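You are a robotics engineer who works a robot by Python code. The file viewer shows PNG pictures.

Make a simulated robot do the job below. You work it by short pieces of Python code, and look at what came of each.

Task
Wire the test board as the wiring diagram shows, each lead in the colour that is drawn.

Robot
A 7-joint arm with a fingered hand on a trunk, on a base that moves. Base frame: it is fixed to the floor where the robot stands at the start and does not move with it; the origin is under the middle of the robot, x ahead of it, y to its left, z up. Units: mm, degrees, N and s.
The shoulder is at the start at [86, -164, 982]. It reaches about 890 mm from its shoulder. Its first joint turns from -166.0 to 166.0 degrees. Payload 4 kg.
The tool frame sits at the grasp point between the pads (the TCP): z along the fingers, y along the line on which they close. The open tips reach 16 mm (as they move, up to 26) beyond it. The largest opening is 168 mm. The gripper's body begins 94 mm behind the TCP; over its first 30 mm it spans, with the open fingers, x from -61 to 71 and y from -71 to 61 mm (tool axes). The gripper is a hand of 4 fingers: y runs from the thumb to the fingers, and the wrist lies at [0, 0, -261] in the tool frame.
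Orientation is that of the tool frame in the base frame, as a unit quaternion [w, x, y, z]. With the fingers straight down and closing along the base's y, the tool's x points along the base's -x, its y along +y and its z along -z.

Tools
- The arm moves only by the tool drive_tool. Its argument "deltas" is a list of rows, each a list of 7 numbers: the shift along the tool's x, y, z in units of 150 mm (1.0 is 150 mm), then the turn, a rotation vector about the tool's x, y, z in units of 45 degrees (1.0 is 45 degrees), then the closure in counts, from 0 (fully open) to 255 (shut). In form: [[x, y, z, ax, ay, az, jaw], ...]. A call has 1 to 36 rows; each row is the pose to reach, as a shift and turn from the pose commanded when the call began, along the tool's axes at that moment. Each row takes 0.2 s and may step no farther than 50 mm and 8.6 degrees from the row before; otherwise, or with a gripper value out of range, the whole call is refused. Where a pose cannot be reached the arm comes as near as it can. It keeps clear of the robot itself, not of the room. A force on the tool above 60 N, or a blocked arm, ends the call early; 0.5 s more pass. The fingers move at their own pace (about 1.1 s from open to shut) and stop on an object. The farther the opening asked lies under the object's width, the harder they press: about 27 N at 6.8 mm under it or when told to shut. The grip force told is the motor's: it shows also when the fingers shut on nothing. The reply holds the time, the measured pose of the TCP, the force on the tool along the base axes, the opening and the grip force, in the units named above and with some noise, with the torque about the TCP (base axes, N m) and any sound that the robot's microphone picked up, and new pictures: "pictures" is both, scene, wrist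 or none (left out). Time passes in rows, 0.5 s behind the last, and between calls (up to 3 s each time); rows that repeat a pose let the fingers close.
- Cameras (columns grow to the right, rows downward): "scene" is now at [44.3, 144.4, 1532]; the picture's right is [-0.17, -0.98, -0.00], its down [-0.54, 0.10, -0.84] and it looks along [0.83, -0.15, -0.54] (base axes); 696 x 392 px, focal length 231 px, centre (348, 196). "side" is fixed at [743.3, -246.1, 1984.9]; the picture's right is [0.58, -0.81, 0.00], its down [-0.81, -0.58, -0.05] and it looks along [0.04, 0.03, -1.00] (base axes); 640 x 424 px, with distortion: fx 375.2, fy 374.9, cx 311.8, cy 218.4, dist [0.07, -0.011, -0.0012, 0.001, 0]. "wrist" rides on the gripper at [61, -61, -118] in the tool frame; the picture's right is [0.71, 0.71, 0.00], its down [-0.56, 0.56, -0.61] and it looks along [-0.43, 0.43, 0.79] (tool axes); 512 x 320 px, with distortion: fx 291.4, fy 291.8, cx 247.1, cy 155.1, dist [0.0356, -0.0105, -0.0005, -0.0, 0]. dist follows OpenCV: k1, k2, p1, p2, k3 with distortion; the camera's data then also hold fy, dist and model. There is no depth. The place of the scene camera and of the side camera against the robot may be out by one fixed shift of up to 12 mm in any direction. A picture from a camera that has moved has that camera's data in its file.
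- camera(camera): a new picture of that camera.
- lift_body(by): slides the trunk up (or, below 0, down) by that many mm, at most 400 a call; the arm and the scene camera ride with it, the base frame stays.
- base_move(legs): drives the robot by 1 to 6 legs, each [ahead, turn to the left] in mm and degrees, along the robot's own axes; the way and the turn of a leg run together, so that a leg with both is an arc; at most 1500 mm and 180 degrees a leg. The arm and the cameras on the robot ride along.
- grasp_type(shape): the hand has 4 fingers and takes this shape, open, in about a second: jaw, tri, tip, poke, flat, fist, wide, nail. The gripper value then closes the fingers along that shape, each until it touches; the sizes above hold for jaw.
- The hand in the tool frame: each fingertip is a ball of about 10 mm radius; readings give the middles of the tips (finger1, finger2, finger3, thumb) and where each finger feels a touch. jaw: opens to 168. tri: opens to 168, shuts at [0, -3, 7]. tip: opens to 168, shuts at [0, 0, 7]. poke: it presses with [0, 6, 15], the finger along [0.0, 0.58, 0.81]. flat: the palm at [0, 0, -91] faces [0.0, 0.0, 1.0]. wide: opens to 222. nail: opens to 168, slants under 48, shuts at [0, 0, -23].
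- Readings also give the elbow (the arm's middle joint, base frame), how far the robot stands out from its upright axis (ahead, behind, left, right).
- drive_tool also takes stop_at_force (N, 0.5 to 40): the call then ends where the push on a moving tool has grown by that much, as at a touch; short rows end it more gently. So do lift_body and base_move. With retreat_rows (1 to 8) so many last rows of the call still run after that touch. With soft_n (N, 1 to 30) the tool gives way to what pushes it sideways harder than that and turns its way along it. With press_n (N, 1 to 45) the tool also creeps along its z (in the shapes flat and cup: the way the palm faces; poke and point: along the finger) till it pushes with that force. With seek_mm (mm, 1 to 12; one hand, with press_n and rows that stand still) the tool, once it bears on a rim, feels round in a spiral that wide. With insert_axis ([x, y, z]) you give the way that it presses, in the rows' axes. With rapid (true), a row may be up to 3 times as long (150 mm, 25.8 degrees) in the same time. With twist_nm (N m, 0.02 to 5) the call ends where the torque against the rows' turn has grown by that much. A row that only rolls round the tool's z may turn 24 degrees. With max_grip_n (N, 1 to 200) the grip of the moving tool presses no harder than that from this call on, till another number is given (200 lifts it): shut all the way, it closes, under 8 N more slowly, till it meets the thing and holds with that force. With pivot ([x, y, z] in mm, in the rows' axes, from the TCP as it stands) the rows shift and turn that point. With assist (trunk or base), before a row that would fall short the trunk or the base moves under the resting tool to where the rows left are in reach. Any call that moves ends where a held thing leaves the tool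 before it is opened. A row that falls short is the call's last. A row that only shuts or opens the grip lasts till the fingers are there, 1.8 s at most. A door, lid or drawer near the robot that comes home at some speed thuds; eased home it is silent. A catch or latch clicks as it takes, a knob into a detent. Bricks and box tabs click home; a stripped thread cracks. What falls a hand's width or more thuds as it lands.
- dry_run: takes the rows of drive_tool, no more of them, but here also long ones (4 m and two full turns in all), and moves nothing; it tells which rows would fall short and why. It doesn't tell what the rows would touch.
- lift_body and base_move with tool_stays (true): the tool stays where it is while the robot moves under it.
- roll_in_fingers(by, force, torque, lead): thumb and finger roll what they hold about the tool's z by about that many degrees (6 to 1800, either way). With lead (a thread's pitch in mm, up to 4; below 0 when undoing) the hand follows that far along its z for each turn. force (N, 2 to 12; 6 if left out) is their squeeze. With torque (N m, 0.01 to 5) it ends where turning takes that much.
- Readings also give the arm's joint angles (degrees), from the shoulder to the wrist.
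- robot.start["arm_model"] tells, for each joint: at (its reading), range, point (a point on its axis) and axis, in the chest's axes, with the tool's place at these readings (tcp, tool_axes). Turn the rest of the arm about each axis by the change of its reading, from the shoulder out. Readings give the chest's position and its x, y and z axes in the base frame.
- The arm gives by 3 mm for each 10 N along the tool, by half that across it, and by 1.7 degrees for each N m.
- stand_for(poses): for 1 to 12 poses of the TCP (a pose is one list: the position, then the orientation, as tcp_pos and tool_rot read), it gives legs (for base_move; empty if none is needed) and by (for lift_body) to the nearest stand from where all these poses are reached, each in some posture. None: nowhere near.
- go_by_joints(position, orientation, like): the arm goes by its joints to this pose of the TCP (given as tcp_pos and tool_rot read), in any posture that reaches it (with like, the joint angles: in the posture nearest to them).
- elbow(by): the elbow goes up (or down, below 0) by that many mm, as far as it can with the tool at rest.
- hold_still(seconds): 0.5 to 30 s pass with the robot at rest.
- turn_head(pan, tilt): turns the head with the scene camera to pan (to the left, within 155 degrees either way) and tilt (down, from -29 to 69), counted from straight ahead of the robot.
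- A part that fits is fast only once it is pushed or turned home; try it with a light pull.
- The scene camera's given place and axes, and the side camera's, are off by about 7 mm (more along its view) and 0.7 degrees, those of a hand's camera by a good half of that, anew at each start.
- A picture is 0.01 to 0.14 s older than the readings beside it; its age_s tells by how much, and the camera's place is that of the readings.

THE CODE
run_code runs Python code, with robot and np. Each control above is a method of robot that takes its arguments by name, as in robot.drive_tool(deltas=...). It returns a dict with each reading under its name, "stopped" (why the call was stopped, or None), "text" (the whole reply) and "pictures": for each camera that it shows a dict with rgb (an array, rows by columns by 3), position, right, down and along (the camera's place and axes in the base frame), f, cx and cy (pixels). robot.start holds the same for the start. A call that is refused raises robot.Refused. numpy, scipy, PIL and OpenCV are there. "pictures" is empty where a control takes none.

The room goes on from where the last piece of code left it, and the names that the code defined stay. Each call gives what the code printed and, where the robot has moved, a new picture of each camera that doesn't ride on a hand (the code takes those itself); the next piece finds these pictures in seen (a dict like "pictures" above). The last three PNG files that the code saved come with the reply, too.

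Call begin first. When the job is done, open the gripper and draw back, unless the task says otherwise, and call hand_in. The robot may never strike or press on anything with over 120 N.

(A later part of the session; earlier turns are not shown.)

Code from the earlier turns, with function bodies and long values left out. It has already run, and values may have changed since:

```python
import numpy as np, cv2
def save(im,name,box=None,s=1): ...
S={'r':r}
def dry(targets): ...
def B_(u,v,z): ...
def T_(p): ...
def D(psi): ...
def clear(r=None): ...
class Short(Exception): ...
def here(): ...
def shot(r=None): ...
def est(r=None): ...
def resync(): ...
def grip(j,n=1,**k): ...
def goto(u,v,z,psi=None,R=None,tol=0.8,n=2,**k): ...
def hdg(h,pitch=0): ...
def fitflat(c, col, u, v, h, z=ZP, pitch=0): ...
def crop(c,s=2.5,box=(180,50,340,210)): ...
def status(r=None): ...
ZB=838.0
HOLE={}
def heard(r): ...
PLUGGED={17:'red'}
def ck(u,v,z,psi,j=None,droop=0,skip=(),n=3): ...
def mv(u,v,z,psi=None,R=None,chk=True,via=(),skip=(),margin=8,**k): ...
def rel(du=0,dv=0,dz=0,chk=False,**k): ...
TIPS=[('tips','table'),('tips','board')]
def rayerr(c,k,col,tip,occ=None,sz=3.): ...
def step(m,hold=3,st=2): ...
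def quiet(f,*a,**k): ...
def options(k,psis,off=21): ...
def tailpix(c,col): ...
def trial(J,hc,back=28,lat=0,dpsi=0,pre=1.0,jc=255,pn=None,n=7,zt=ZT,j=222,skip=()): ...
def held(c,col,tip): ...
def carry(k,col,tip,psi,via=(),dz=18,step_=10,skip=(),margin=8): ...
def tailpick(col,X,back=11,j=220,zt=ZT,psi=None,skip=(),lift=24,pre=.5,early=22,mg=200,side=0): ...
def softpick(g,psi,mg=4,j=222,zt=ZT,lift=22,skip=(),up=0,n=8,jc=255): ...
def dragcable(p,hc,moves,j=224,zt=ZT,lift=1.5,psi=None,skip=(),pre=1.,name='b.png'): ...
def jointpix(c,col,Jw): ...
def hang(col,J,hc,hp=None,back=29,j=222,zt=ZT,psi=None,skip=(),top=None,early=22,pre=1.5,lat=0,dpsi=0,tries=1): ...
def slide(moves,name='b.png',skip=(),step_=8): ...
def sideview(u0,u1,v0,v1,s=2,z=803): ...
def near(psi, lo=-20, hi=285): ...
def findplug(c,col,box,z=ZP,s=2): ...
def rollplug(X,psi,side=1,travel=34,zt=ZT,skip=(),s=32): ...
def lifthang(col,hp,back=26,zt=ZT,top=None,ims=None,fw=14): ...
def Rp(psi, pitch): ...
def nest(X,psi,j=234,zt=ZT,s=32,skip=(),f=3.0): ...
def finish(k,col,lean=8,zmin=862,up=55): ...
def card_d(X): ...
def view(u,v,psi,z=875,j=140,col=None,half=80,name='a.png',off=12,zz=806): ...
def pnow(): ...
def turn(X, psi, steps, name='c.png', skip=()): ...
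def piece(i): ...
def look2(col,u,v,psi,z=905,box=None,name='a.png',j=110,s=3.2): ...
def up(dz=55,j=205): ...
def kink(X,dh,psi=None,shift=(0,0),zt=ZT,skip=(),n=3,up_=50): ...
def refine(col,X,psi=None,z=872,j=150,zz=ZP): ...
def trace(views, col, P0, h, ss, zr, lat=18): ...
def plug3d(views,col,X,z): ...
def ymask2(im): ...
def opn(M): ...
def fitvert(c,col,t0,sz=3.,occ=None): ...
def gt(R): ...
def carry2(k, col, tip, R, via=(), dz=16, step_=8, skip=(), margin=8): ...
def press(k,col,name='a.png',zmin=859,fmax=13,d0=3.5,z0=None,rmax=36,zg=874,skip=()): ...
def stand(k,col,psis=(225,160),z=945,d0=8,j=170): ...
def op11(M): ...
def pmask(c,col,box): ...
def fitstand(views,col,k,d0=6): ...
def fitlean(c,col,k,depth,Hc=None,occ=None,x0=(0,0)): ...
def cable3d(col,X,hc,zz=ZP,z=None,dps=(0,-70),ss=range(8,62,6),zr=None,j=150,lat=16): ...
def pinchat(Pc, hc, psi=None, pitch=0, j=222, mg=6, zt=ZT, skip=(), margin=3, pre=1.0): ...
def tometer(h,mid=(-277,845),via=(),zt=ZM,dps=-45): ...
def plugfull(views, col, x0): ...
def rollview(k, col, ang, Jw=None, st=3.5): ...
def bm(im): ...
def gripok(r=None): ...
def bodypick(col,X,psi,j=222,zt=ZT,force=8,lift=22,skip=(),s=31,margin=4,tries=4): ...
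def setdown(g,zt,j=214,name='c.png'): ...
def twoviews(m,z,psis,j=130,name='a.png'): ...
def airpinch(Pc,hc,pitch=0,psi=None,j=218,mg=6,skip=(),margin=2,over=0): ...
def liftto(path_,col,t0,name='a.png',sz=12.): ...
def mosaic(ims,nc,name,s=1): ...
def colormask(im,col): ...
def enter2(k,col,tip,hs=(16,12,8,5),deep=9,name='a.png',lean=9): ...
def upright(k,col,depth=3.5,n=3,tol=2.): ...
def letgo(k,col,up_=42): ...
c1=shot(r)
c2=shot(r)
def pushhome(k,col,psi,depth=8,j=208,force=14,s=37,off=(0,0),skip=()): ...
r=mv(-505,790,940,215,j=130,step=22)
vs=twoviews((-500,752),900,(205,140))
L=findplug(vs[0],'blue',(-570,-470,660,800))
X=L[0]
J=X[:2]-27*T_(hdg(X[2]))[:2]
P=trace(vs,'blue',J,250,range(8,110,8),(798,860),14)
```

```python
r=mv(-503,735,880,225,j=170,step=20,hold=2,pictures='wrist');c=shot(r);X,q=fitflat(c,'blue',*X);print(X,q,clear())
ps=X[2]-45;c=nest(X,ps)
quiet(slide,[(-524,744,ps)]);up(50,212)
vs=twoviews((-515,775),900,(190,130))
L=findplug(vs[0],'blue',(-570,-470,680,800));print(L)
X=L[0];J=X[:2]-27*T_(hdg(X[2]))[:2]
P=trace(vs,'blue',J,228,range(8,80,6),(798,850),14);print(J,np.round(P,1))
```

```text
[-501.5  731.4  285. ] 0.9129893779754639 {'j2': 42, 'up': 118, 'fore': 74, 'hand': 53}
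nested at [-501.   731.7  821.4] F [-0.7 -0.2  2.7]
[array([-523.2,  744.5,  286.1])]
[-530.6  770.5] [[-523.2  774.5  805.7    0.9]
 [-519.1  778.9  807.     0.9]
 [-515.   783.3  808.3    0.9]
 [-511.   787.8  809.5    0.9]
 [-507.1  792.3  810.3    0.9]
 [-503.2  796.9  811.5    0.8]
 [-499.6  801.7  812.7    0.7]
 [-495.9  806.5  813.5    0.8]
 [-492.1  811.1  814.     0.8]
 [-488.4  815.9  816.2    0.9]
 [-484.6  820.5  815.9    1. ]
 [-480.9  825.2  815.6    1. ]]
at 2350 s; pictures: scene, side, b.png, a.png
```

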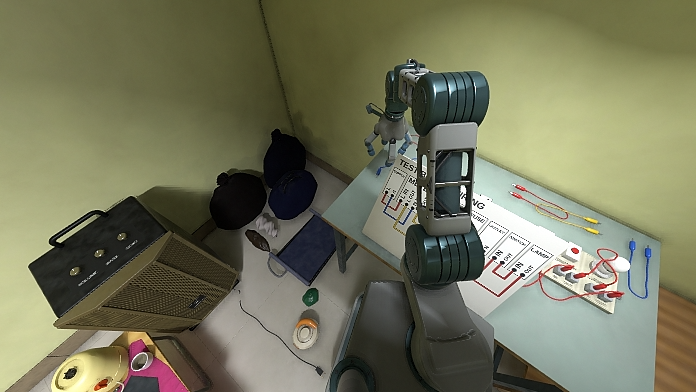

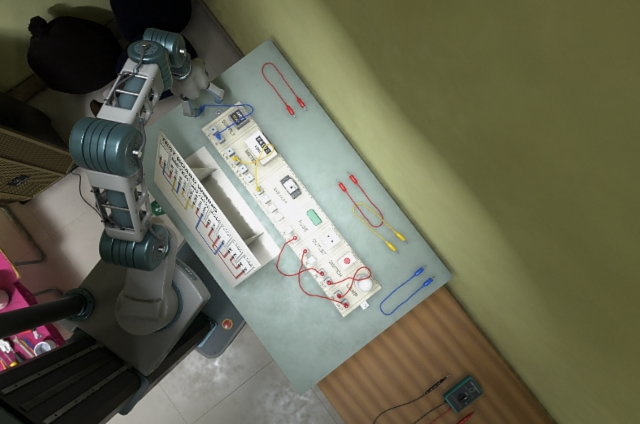

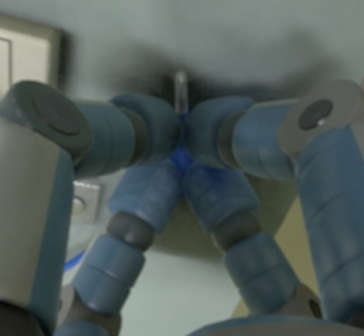

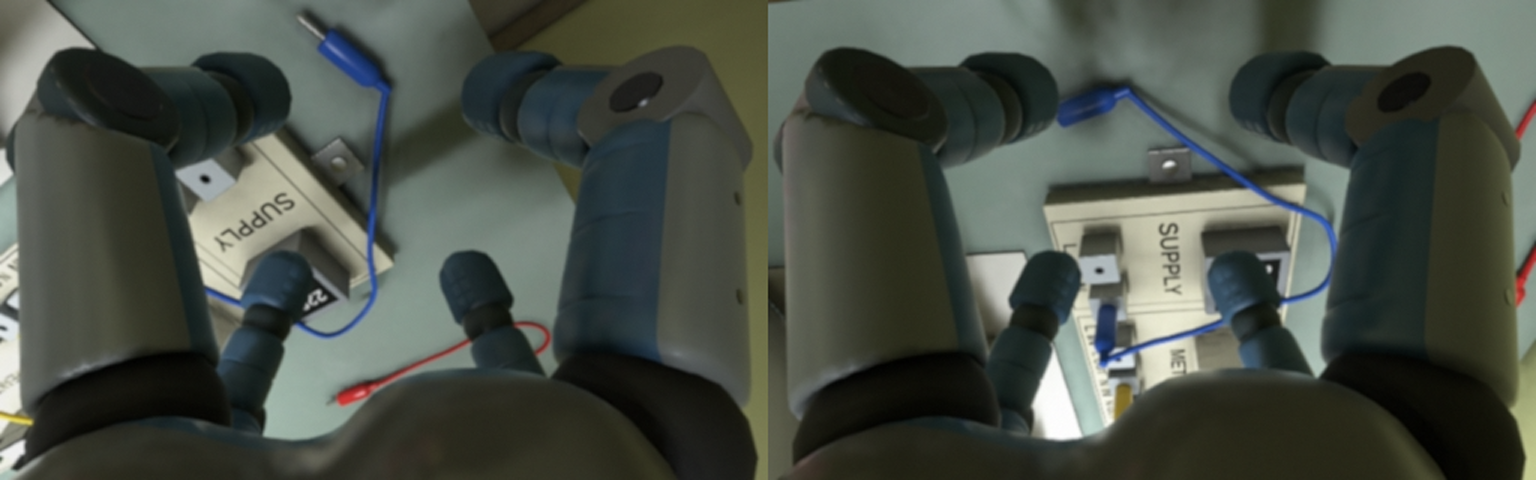

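```python
ps=airpinch((-503.3,796.8,812.6),230,8,j=221)
tip=liftto([(-506,790,850,ps,6),(-508,778,885,ps+8,0),(-505,775,915,ps+15,-5)],'blue',(22,-22,72))
```

```text
[-504.1  795.8  821.5] [(3.9, 'f3', 'board'), (7.6, 'f3', 'supply')]
down at [-503.6  795.7  821.4] False None
tip [ 19.6 -17.4  84.4] world [-519.9  744.9  832.9]
q [0.9 0.1] at [-504.4  775.   914.2]
at 2366 s; pictures: scene, side, a.png
```

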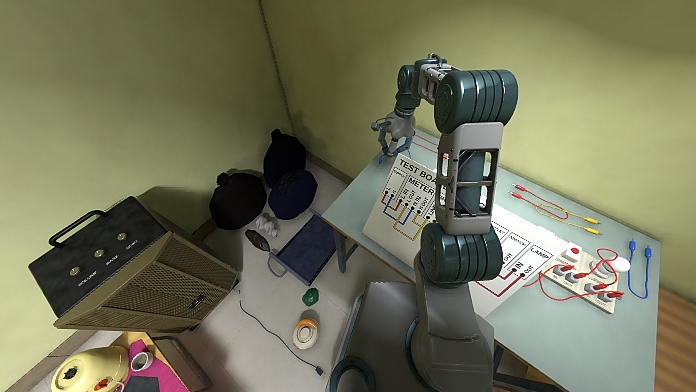

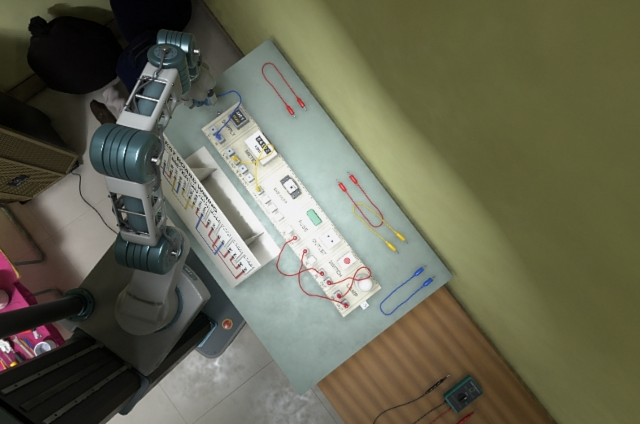

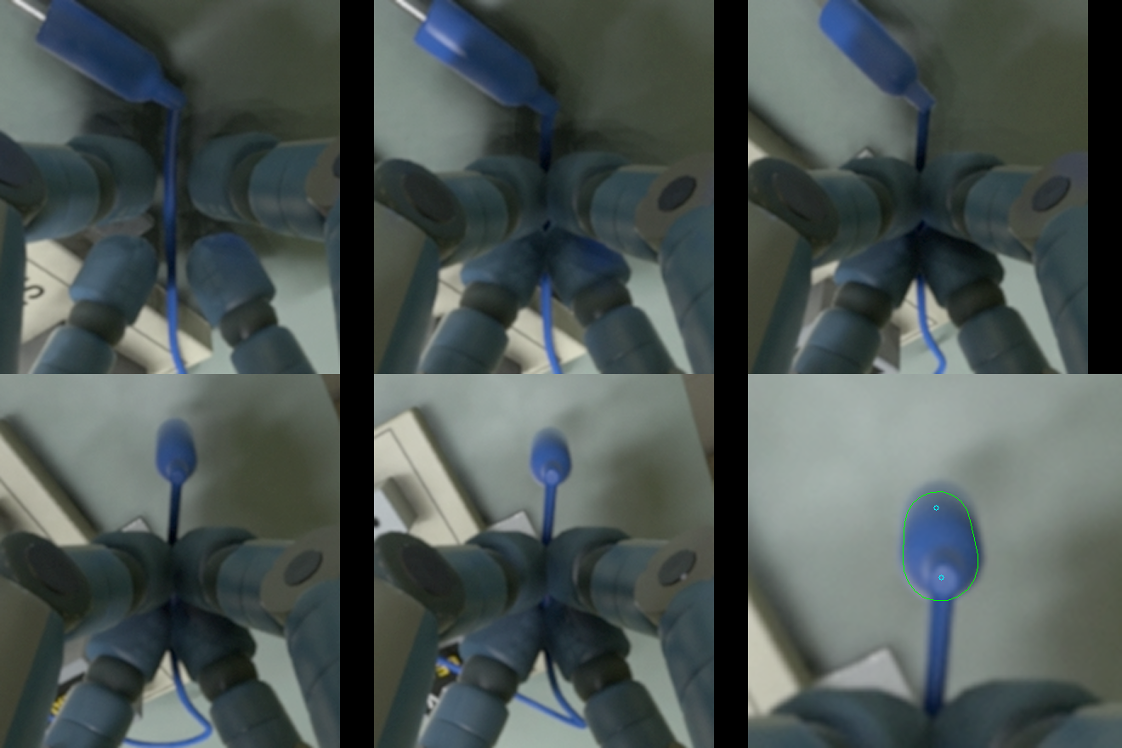

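```python
tip=carry2(5,'blue',tip,Rp(268,-6),via=[(-490,795,985,Rp(215,-6)),(-420,812,990,Rp(245,-6)),(-350,795,988,Rp(262,-6)),(-314,770,982,Rp(268,-6))],margin=4,dz=24)
c=S['c'];t2,e,d,hh,ov=rayerr(c,5,'blue',tip,sz=.5)
mosaic([cv2.resize(ov,(480,480)),cv2.resize(c['rgb'],(768,480))],2,'a.png');print(clear(),d)
```

```text
via [-490  795  985] tip [ 19.  -16.6  84.4] [0.9 0.1]
  via [-420  812  990] tip [ 18.8 -16.8  84.2] [0.9 0.3]
  via [-350  795  988] tip [ 19.3 -16.7  84.4] [0.9 0.1]
  via [-314  770  982] tip [ 19.4 -16.6  84.3] [0.9 0.1]
  via [-309.  771.  943.] tip [ 19.3 -16.5  84.4] [0.9 0.1]
  tip [ 19.3 -16.5  84.3] height 24.0 ray err [ 4.9 -4.7] block [ 1.1 -0.2] 0.22
{'j2': 18, 'up': 94, 'fore': 142, 'hand': 72} [-0.2  0.1 -1. ]
at 2382 s; pictures: scene, side, a.png
```

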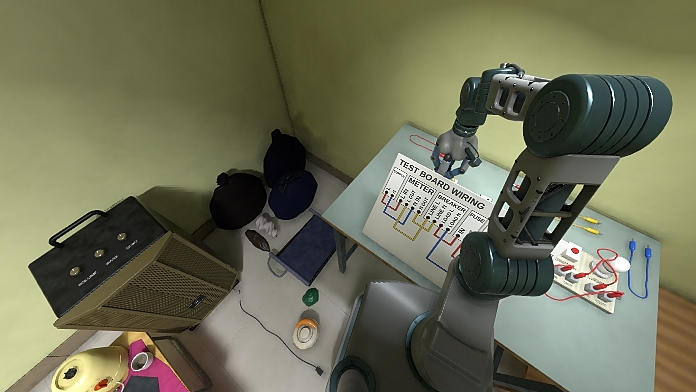

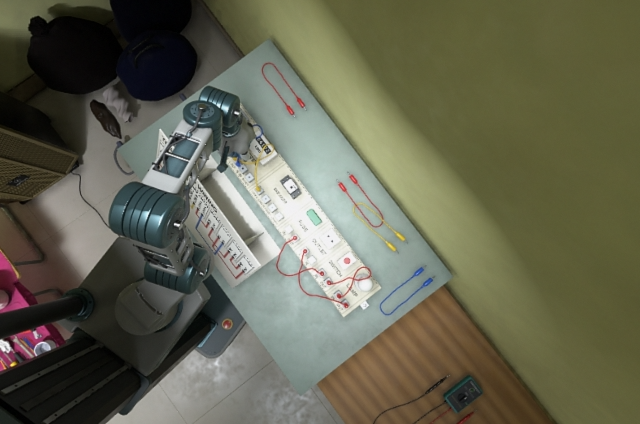

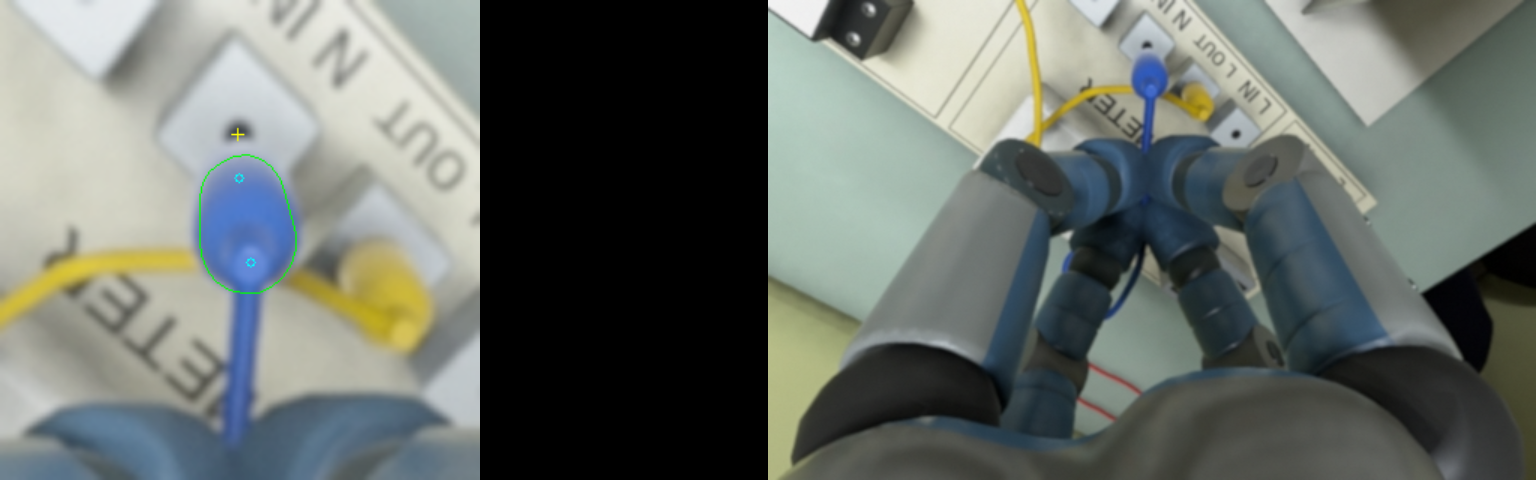

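```python
tip=enter2(5,'blue',tip,hs=(17,12,8,4),deep=13,lean=13)
```

```text
h 23.9 err [ 5.  -4.7] tip [ 19.3 -16.5]
  h 15.5 err [-0.5  0.7] tip [ 19.4 -16.4]
  h 11.6 err [-0.5  0.7] tip [ 19.4 -16.4]
  h 9.8 err [-0.9  0.7] tip [ 19.4 -16.5]
  h 6.4 err [0.6 0.4] tip [ 19.3 -16.4]
  h 4.8 err [ 0.  -0.5] tip [ 19.4 -16.5]
  h -12.5 err [1.1 0.7] tip [ 19.4 -16.5]
at [-319.2  781.6  905.4] F [-0.2  0.4 -0.2]
at 2393 s; pictures: scene, side, a.png
```

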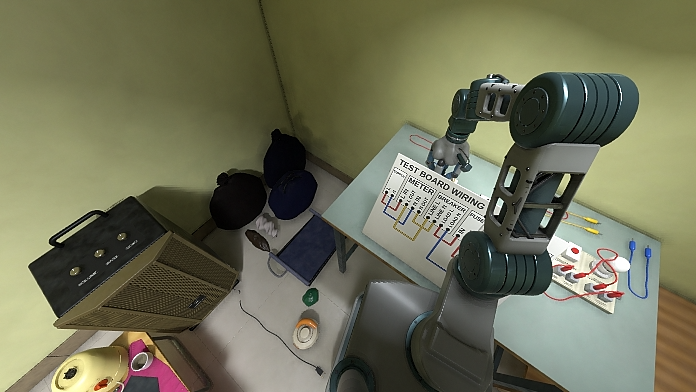

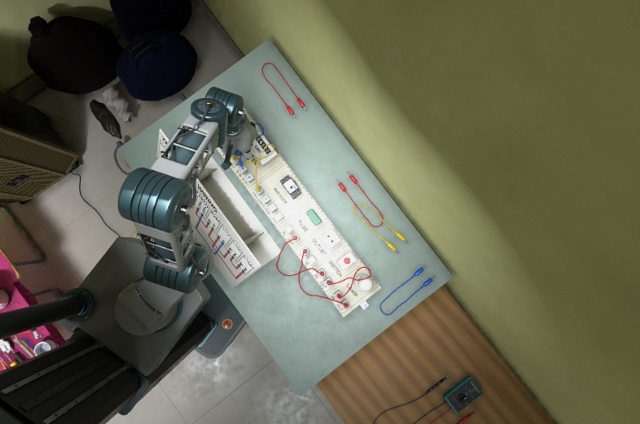

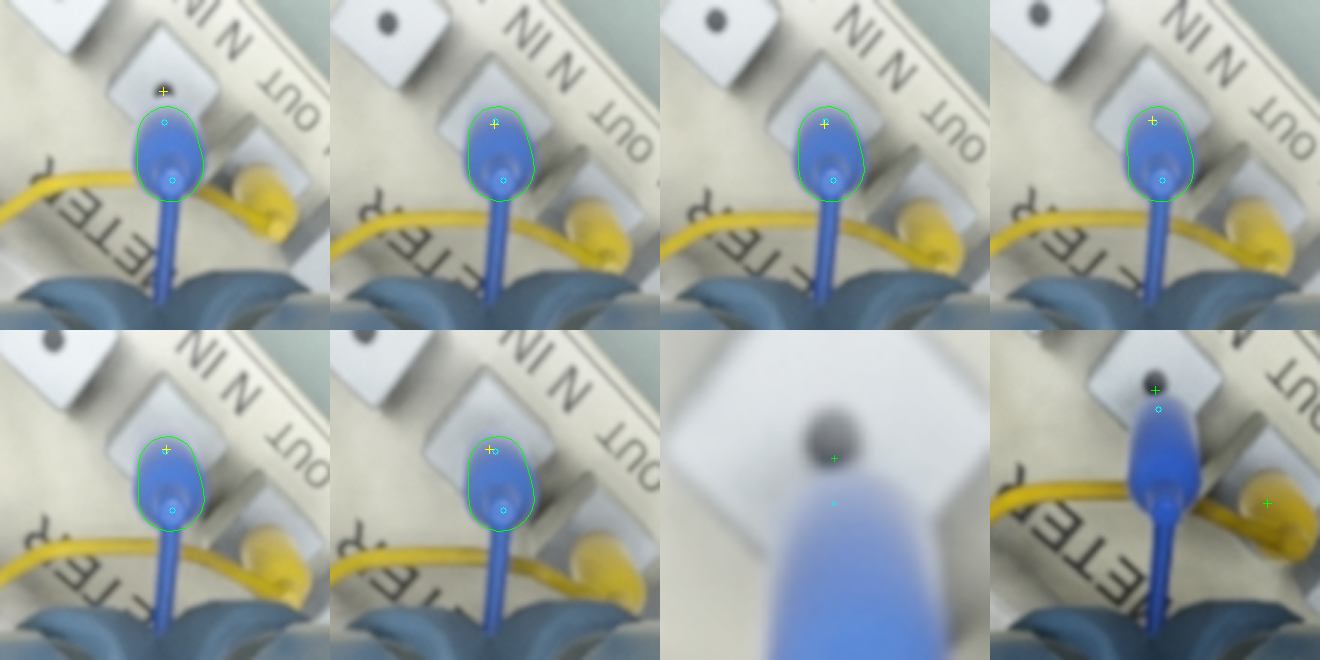

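```python
fw=T_(hdg(pnow()+45));c=step([0,0,12],1,3);c=step(fw*13,5,3)
tip,g=fitvert(c,'blue',np.array([22,-19,71.5]),.3)
tip=enter2(5,'blue',tip,hs=(10,7,4),deep=11,lean=11)
```

```text
tip [ 22.6 -20.   71.5] world [-286.3  743.5  851.7]
  h 13.5 err [ 2.  -0.4] tip [ 22.5 -19.9]
  h 10.1 err [-0.4 -1.6] tip [ 22.5 -20. ]
  h 9.7 err [0.8 0.1] tip [ 22.5 -19.9]
  h 6.8 err [0.5 0.5] tip [ 22.5 -20. ]
  h 3.9 err [ 0.2 -1.1] tip [ 22.5 -20. ]
  h 3.5 err [0.7 0.5] tip [ 22.5 -20. ]
  h 3.3 err [-1.   1.2] tip [ 22.5 -19.9]
  h -10.8 err [-0.1 -0.2] tip [ 21.4 -18.8]
at [-319.4  782.4  894.1] F [ 0.2 -0.2  0.1]
at 2408 s; pictures: scene, side, a.png
```

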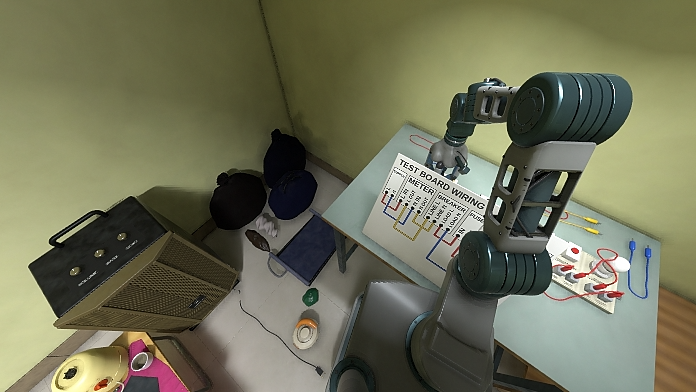

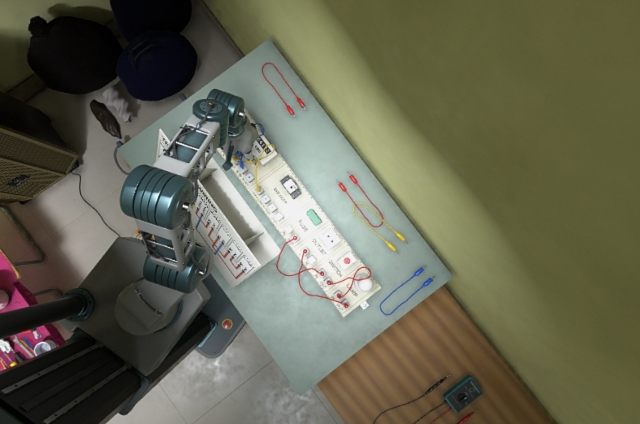

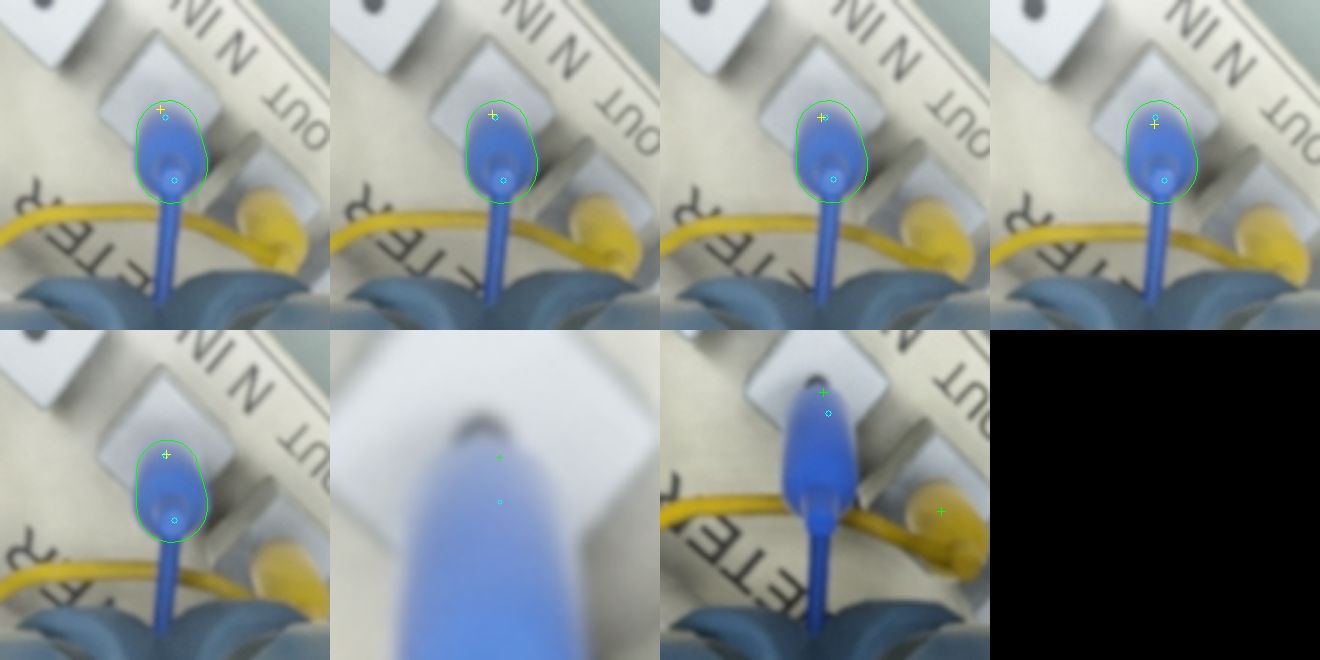

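```python
step(fw*11,2);ov=upright(5,'blue')
letgo(5,'blue')
x=stand(5,'blue',(272,335),z=950,d0=4)
save(S['vs'][0]['rgb'],'a.png',s=2)
for ps in (285,300,315,330): print(ps,ck(*HOLE[5][:2],865,ps,208,n=3))
```

```text
lean [[-1.1, 2.1], [0.5, -0.3]]
socket 5 lean at top u,v; depth; shift [-3.3  2.9  3.1 -0.2  0.3] 6.3
285 [(-8.2, 'f2', 'plug4'), (10.0, 'f2tip', 'blocks'), (15.6, 'f3', 'meter')]
300 [(-0.3, 'f2', 'plug4'), (10.1, 'f2tip', 'blocks'), (18.3, 'f3', 'meter')]
315 [(6.7, 'f2tip', 'plug4'), (11.6, 'f2tip', 'blocks'), (22.8, 'thumb', 'meter')]
330 [(0.4, 'f3', 'plug4'), (10.1, 'f1tip', 'blocks'), (18.3, 'thumb', 'meter')]
at 2418 s; pictures: scene, side, c.png, b.png, a.png
```

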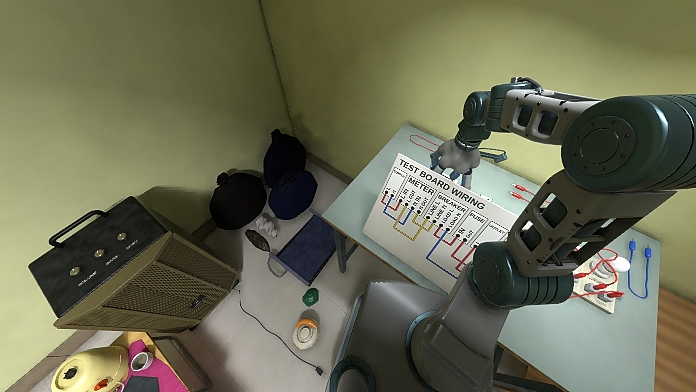

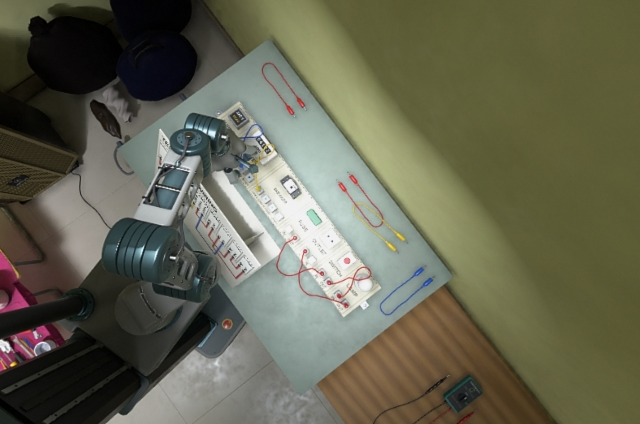

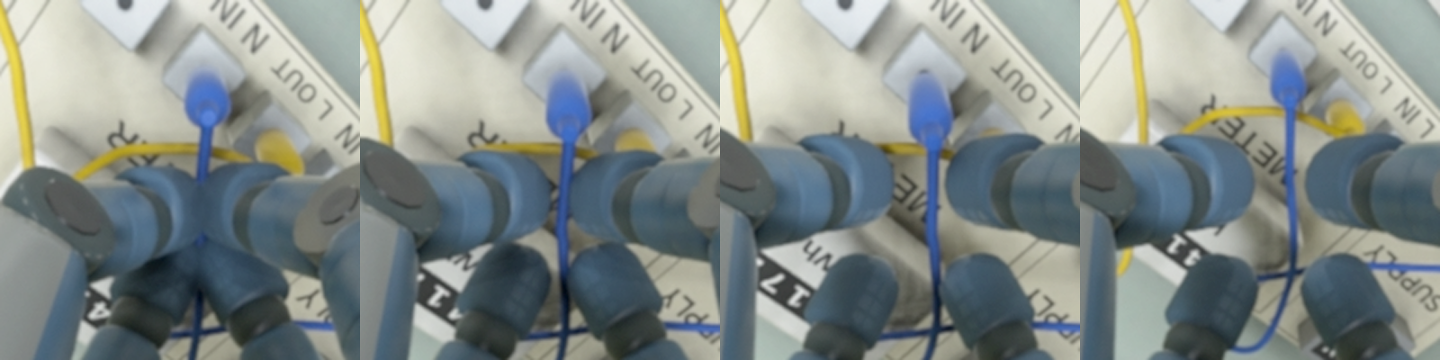

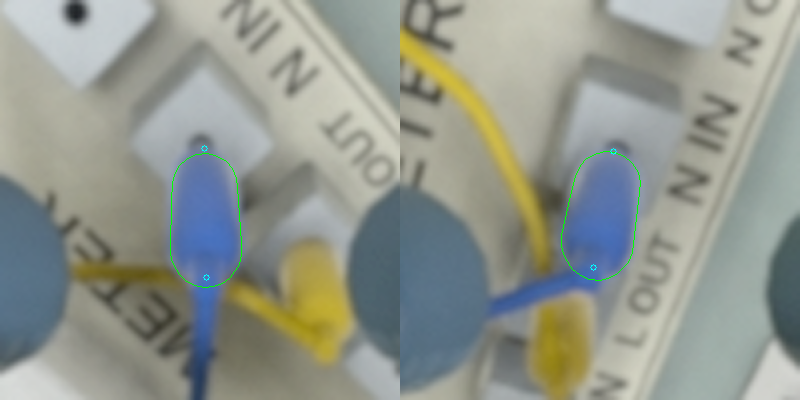

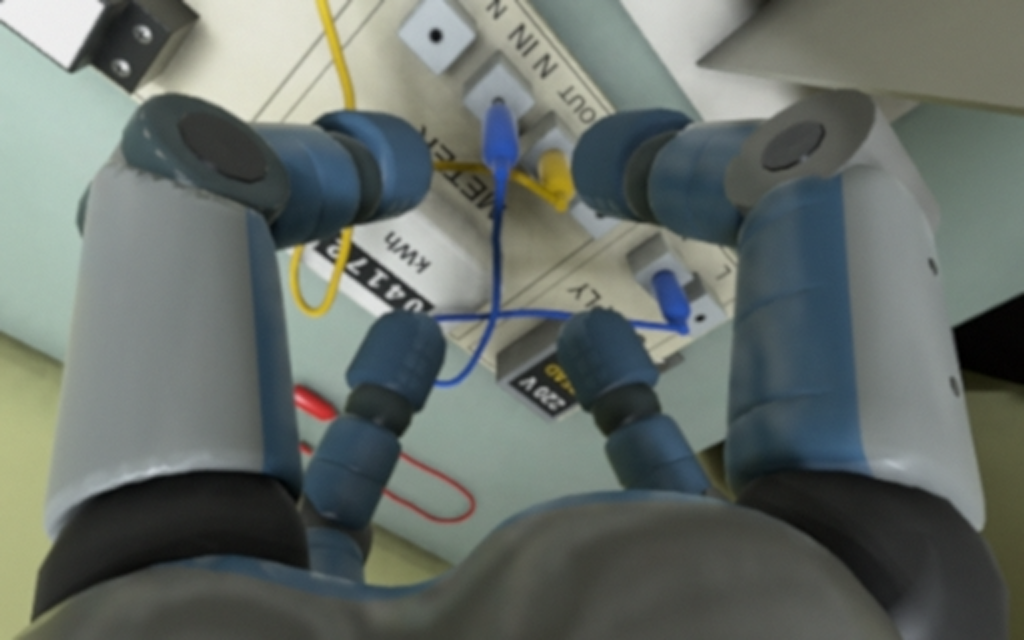

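```python
print(ck(*HOLE[5][:2],879,327,210,n=2),ck(*HOLE[5][:2],866,327,210,n=2))
snap=pushhome(5,'blue',327,3,off=(-.6,.3),s=37,j=210)
x=stand(5,'blue',(275,335),z=950,d0=14)
```

```text
[(2.2, 'f3', 'plug4'), (24.2, 'f1tip', 'blocks')] [(1.9, 'f3', 'plug4'), (11.3, 'f1tip', 'blocks')]
at [-287.2  745.3  879.5] gap 6.8 grip 14.1 F [-0.6  0.1  0.3] tips [[14, 0, 6], [0, 13, 7], [-11, 0, 7], [0, -12, 6]] touch [[7.4, -0.2, 5.9], [-0.6, 6.1, 6.1], [-4.7, -1.0, 6.5], [0.0, -6.1, 6.7]] 
z879 F-0,-0,1.3 | z878 F-0,0,3.1 | z875 F-0,-0,4.3 | z873 F1,-1,4.4 | z872 F1,-0,8.1 | z871 F1,-1,10.8 | z870 F1,-1,12.2 | wiggle z869 F10 | z867 F1,-0,10.3 | z867 F2,-1,11.4 SNAP | z865 F2,0,12.7 | z865 F2,-1,18.2
up at [-291.2  746.7  926.7] None
socket 5 lean at top u,v; depth; shift [ 1.5  1.4 16.5 -0.3  0.3] 5.3
at 2448 s; pictures: scene, side, c.png, b.png
```

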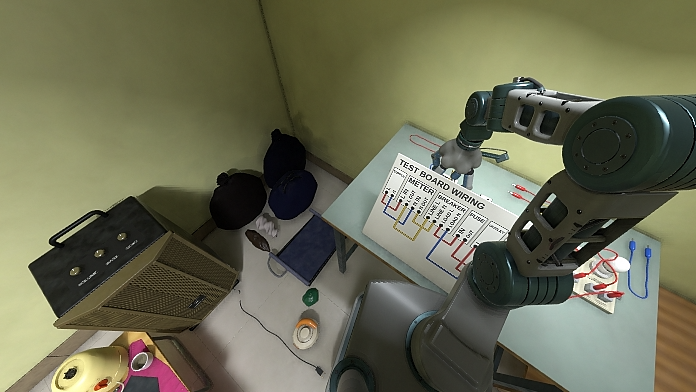

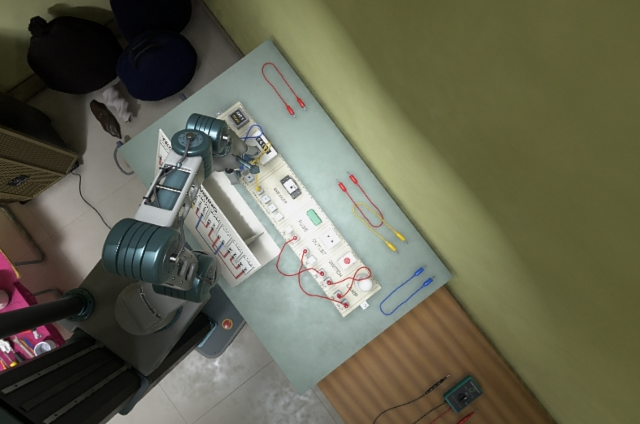

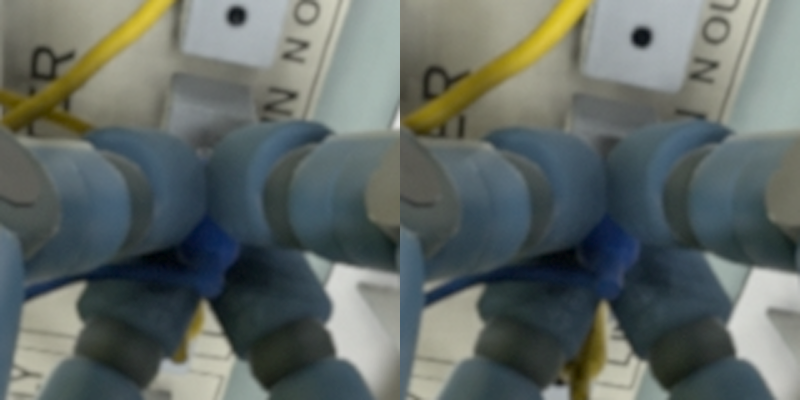

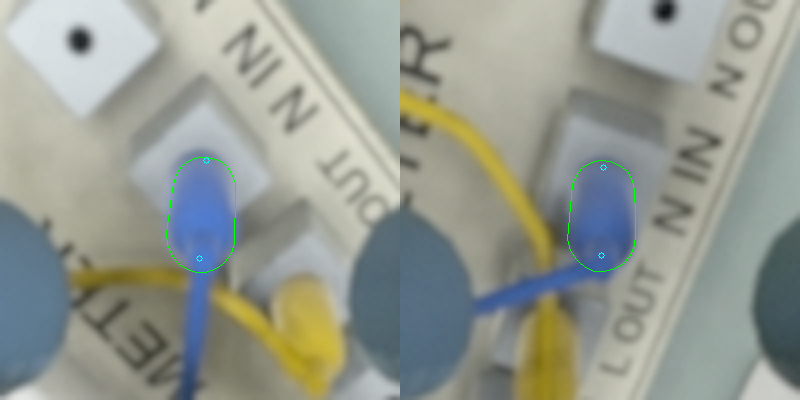

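```python
r=mv(-320,880,960,315,j=150,step=25);print(clear(),np.round(r['joint angles']),r['trunk travel left (down, up)'])
for w in [(-350,978,880),(-357,978,818),(-345,965,818)]:
    print(w,dry([(B_(*w),D(315))])[:260])
```

```text
{'j2': 17, 'up': 90, 'fore': 173, 'hand': 168} [  14.  -25.   29.   86.   -0.   65. -107.] [-583.0, 7.0]
(-350, 978, 880) every row is in reach
fingertips at the last pose, as now bent (base frame): [[997.0, 22.0, 873.0], [1016.0, 81.0, 873.0], [1075.0, 63.0, 873.0], [1057.0, 4.0, 873.0]]
(-357, 978, 818) every row is in reach
fingertips at the last pose, as now bent (base frame): [[1000.0, 29.0, 811.0], [1018.0, 88.0, 811.0], [1077.0, 70.0, 811.0], [1059.0, 10.0, 811.0]]
(-345, 965, 818) every row is in reach
fingertips at the last pose, as now bent (base frame): [[984.0, 21.0, 811.0], [1002.0, 80.0, 811.0], [1061.0, 62.0, 811.0], [1043.0, 3.0, 811.0]]
at 2450 s; pictures: scene, side
```

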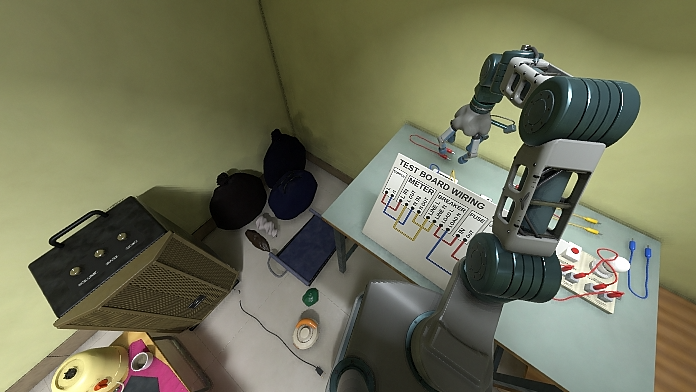

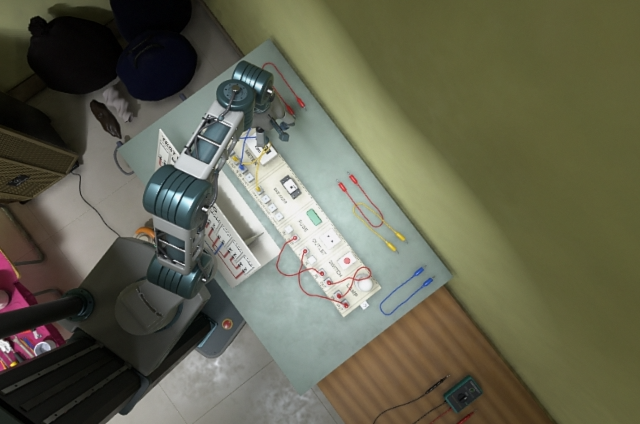

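```python
r=mv(-345,950,900,315,j=170,step=20);print(clear())
X=refine('red',[-357,978,0],315,z=875,j=175);print(clear())
c=bodypick('red',X,X[2]+315);print(clear());save(c['rgb'],'a.png',s=1.6)
```

```text
{'j2': 18, 'up': 59, 'fore': 127, 'hand': 239}
plug [-355.1  976.7   -0.6] q 0.96 from z 875
{'j2': 19, 'up': 37, 'fore': 97, 'hand': 265}
shut z818.4 [[18, 0, 7], [0, 17, 6], [-17, 1, 6], [0, -18, 6]] 19.8 -0.9
held: gap 19.4 [8.9, 8.4, 9.1, 9.8]
{'j2': 20, 'up': 27, 'fore': 84, 'hand': 266}
at 2464 s; pictures: scene, side, a.png
```

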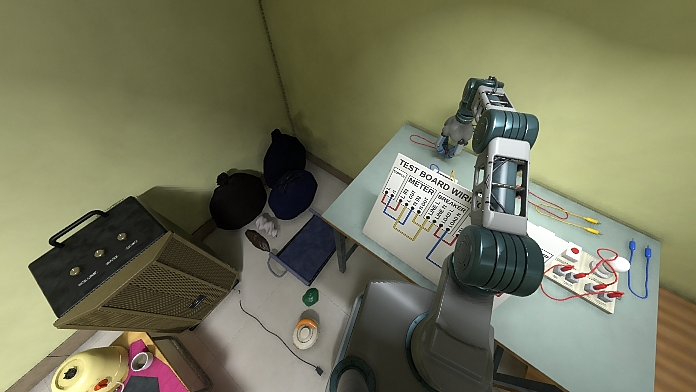

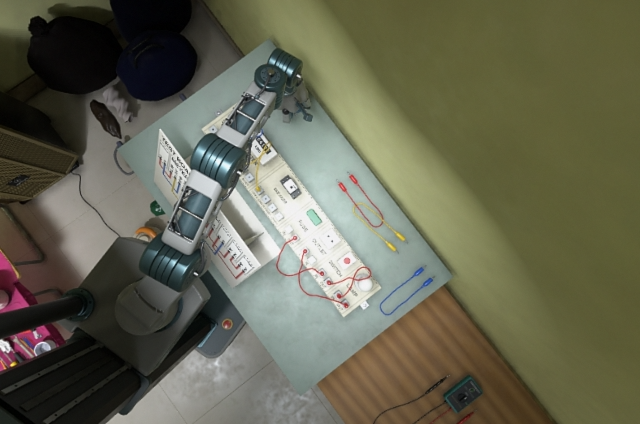

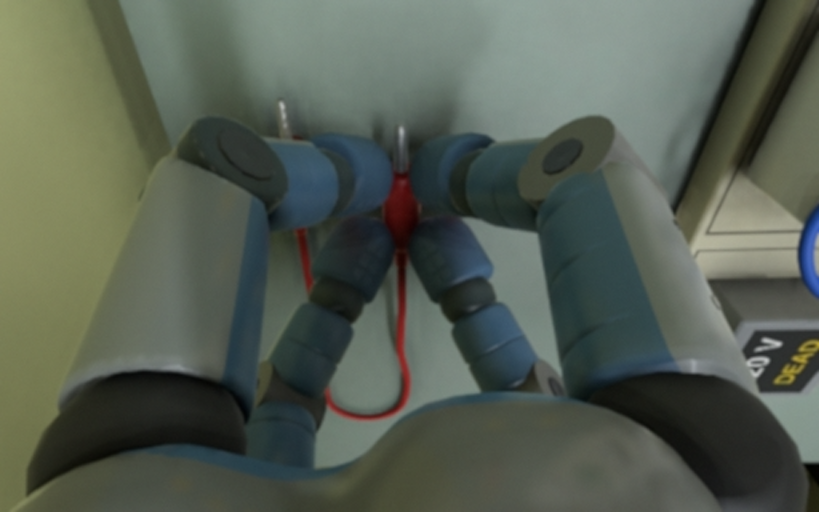

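```python
ims=[]
for w in [(-385,930,880,305),(-420,865,900,285),(-428,812,900,272),(-425,832,892,272)]:
    r=mv(*w,step=10,ang=5,hold=1,pictures='wrist',skip=TIPS);ims.append(shot(r)['rgb'])
assert gripok();mosaic(ims,2,'a.png',1.1)
setdown((-425,832),843)
vs=twoviews((-445,860),925,(285,215),name='b.png')
```

```text
set down at [-427.2  832.4  860.2] True
at 2483 s; pictures: scene, side, a.png, c.png, b.png
```

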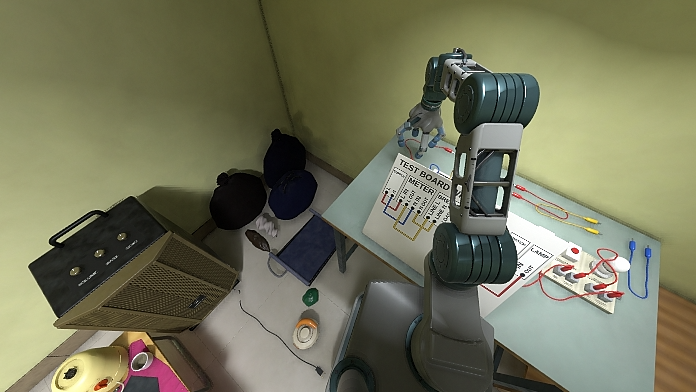

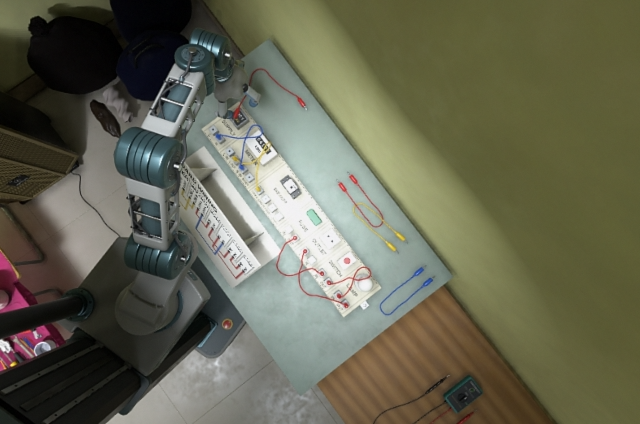

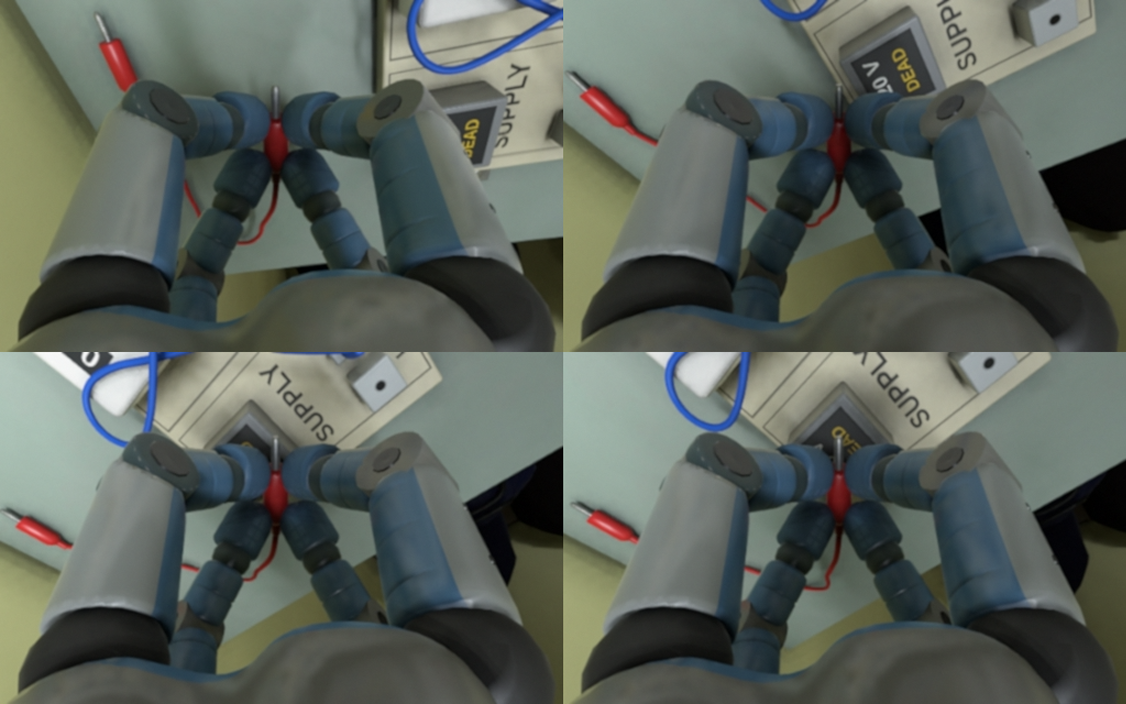

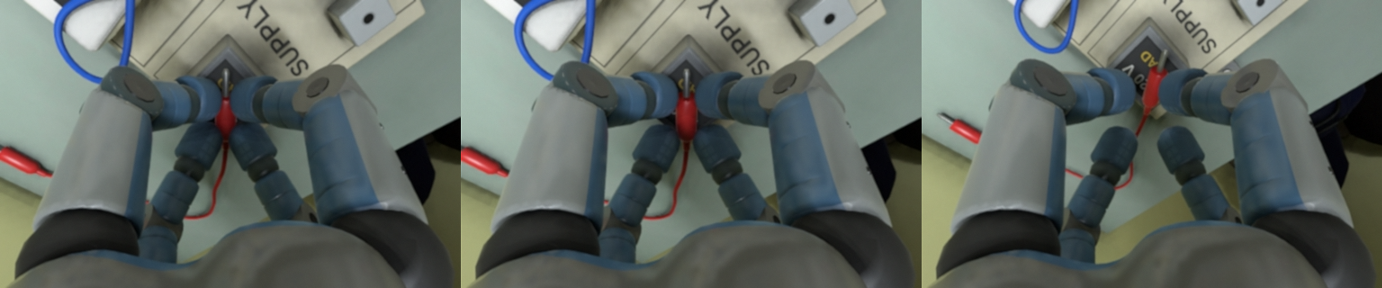

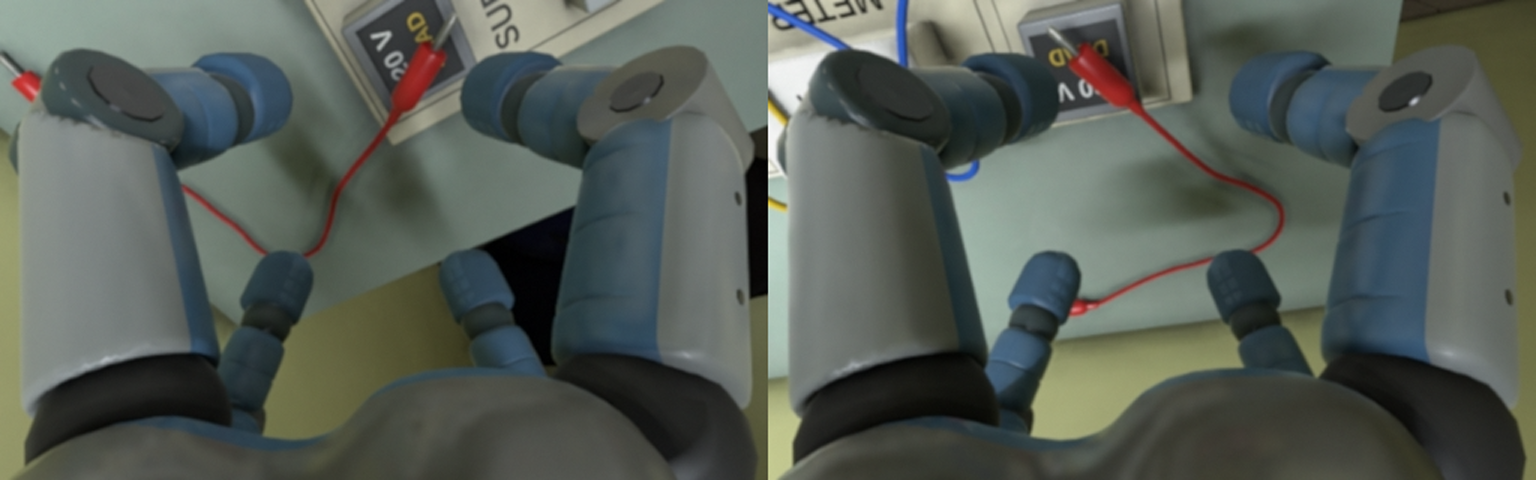

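```python
x,J=plugfull(vs,'red',[-430,832,848,-62,0])
P=trace(vs,'red',J,x[3],range(6,62,7),(810,865),16);print(np.round(P,1))
def cabledir(P,i0,i1):
    d=P[i0,:3]-P[i1,:3];return np.degrees(np.arctan2(d[1],d[0]))%360,np.degrees(np.arctan2(-d[2],np.hypot(*d[:2])))
hc,pit=cabledir(P,2,5);Pc=(P[3,:3]+P[4,:3])/2;print(hc,pit,Pc)
assert P[1:6,3].min()>.3
ps=airpinch(Pc,hc,max(pit*.7,-12))
tip=liftto([(Pc[0]+1,Pc[1]-2,Pc[2]+35,ps,-10),(Pc[0]+7,Pc[1]-14,900,ps,-8),(Pc[0]+12,Pc[1]-24,930,ps,-5)],'red',(18,-18,68))
```

```text
plug [-430.7  829.2  848.7  -56.5   -6.4] joint [-445.5  851.6  845.7] tip [-414.2  804.4  852. ] 19.2
[[-448.7  856.7  843.2    0.9]
 [-452.3  862.6  841.2    0.9]
 [-455.9  868.6  838.7    0.9]
 [-459.5  874.7  835.8    0.9]
 [-462.9  880.8  833.1    0.9]
 [-466.5  886.9  830.3    0.9]
 [-470.2  892.8  827.4    0.9]
 [-474.   898.7  824.6    0.9]]
300.027140687599 -21.603256902542313 [-461.2  877.8  834.5]
[-462.1  879.4  843.3] [(9.5, 'f1tip', 'supply'), (22.8, 'f1', 'board')]
down at [-463.5  879.   843.5] False None
tip [ 20.9 -20.7  55. ] world [-430.2  823.5  877.6]
q [0.9 0.2] at [-447.1  853.1  929.9]
at 2500 s; pictures: scene, side, a.png
```

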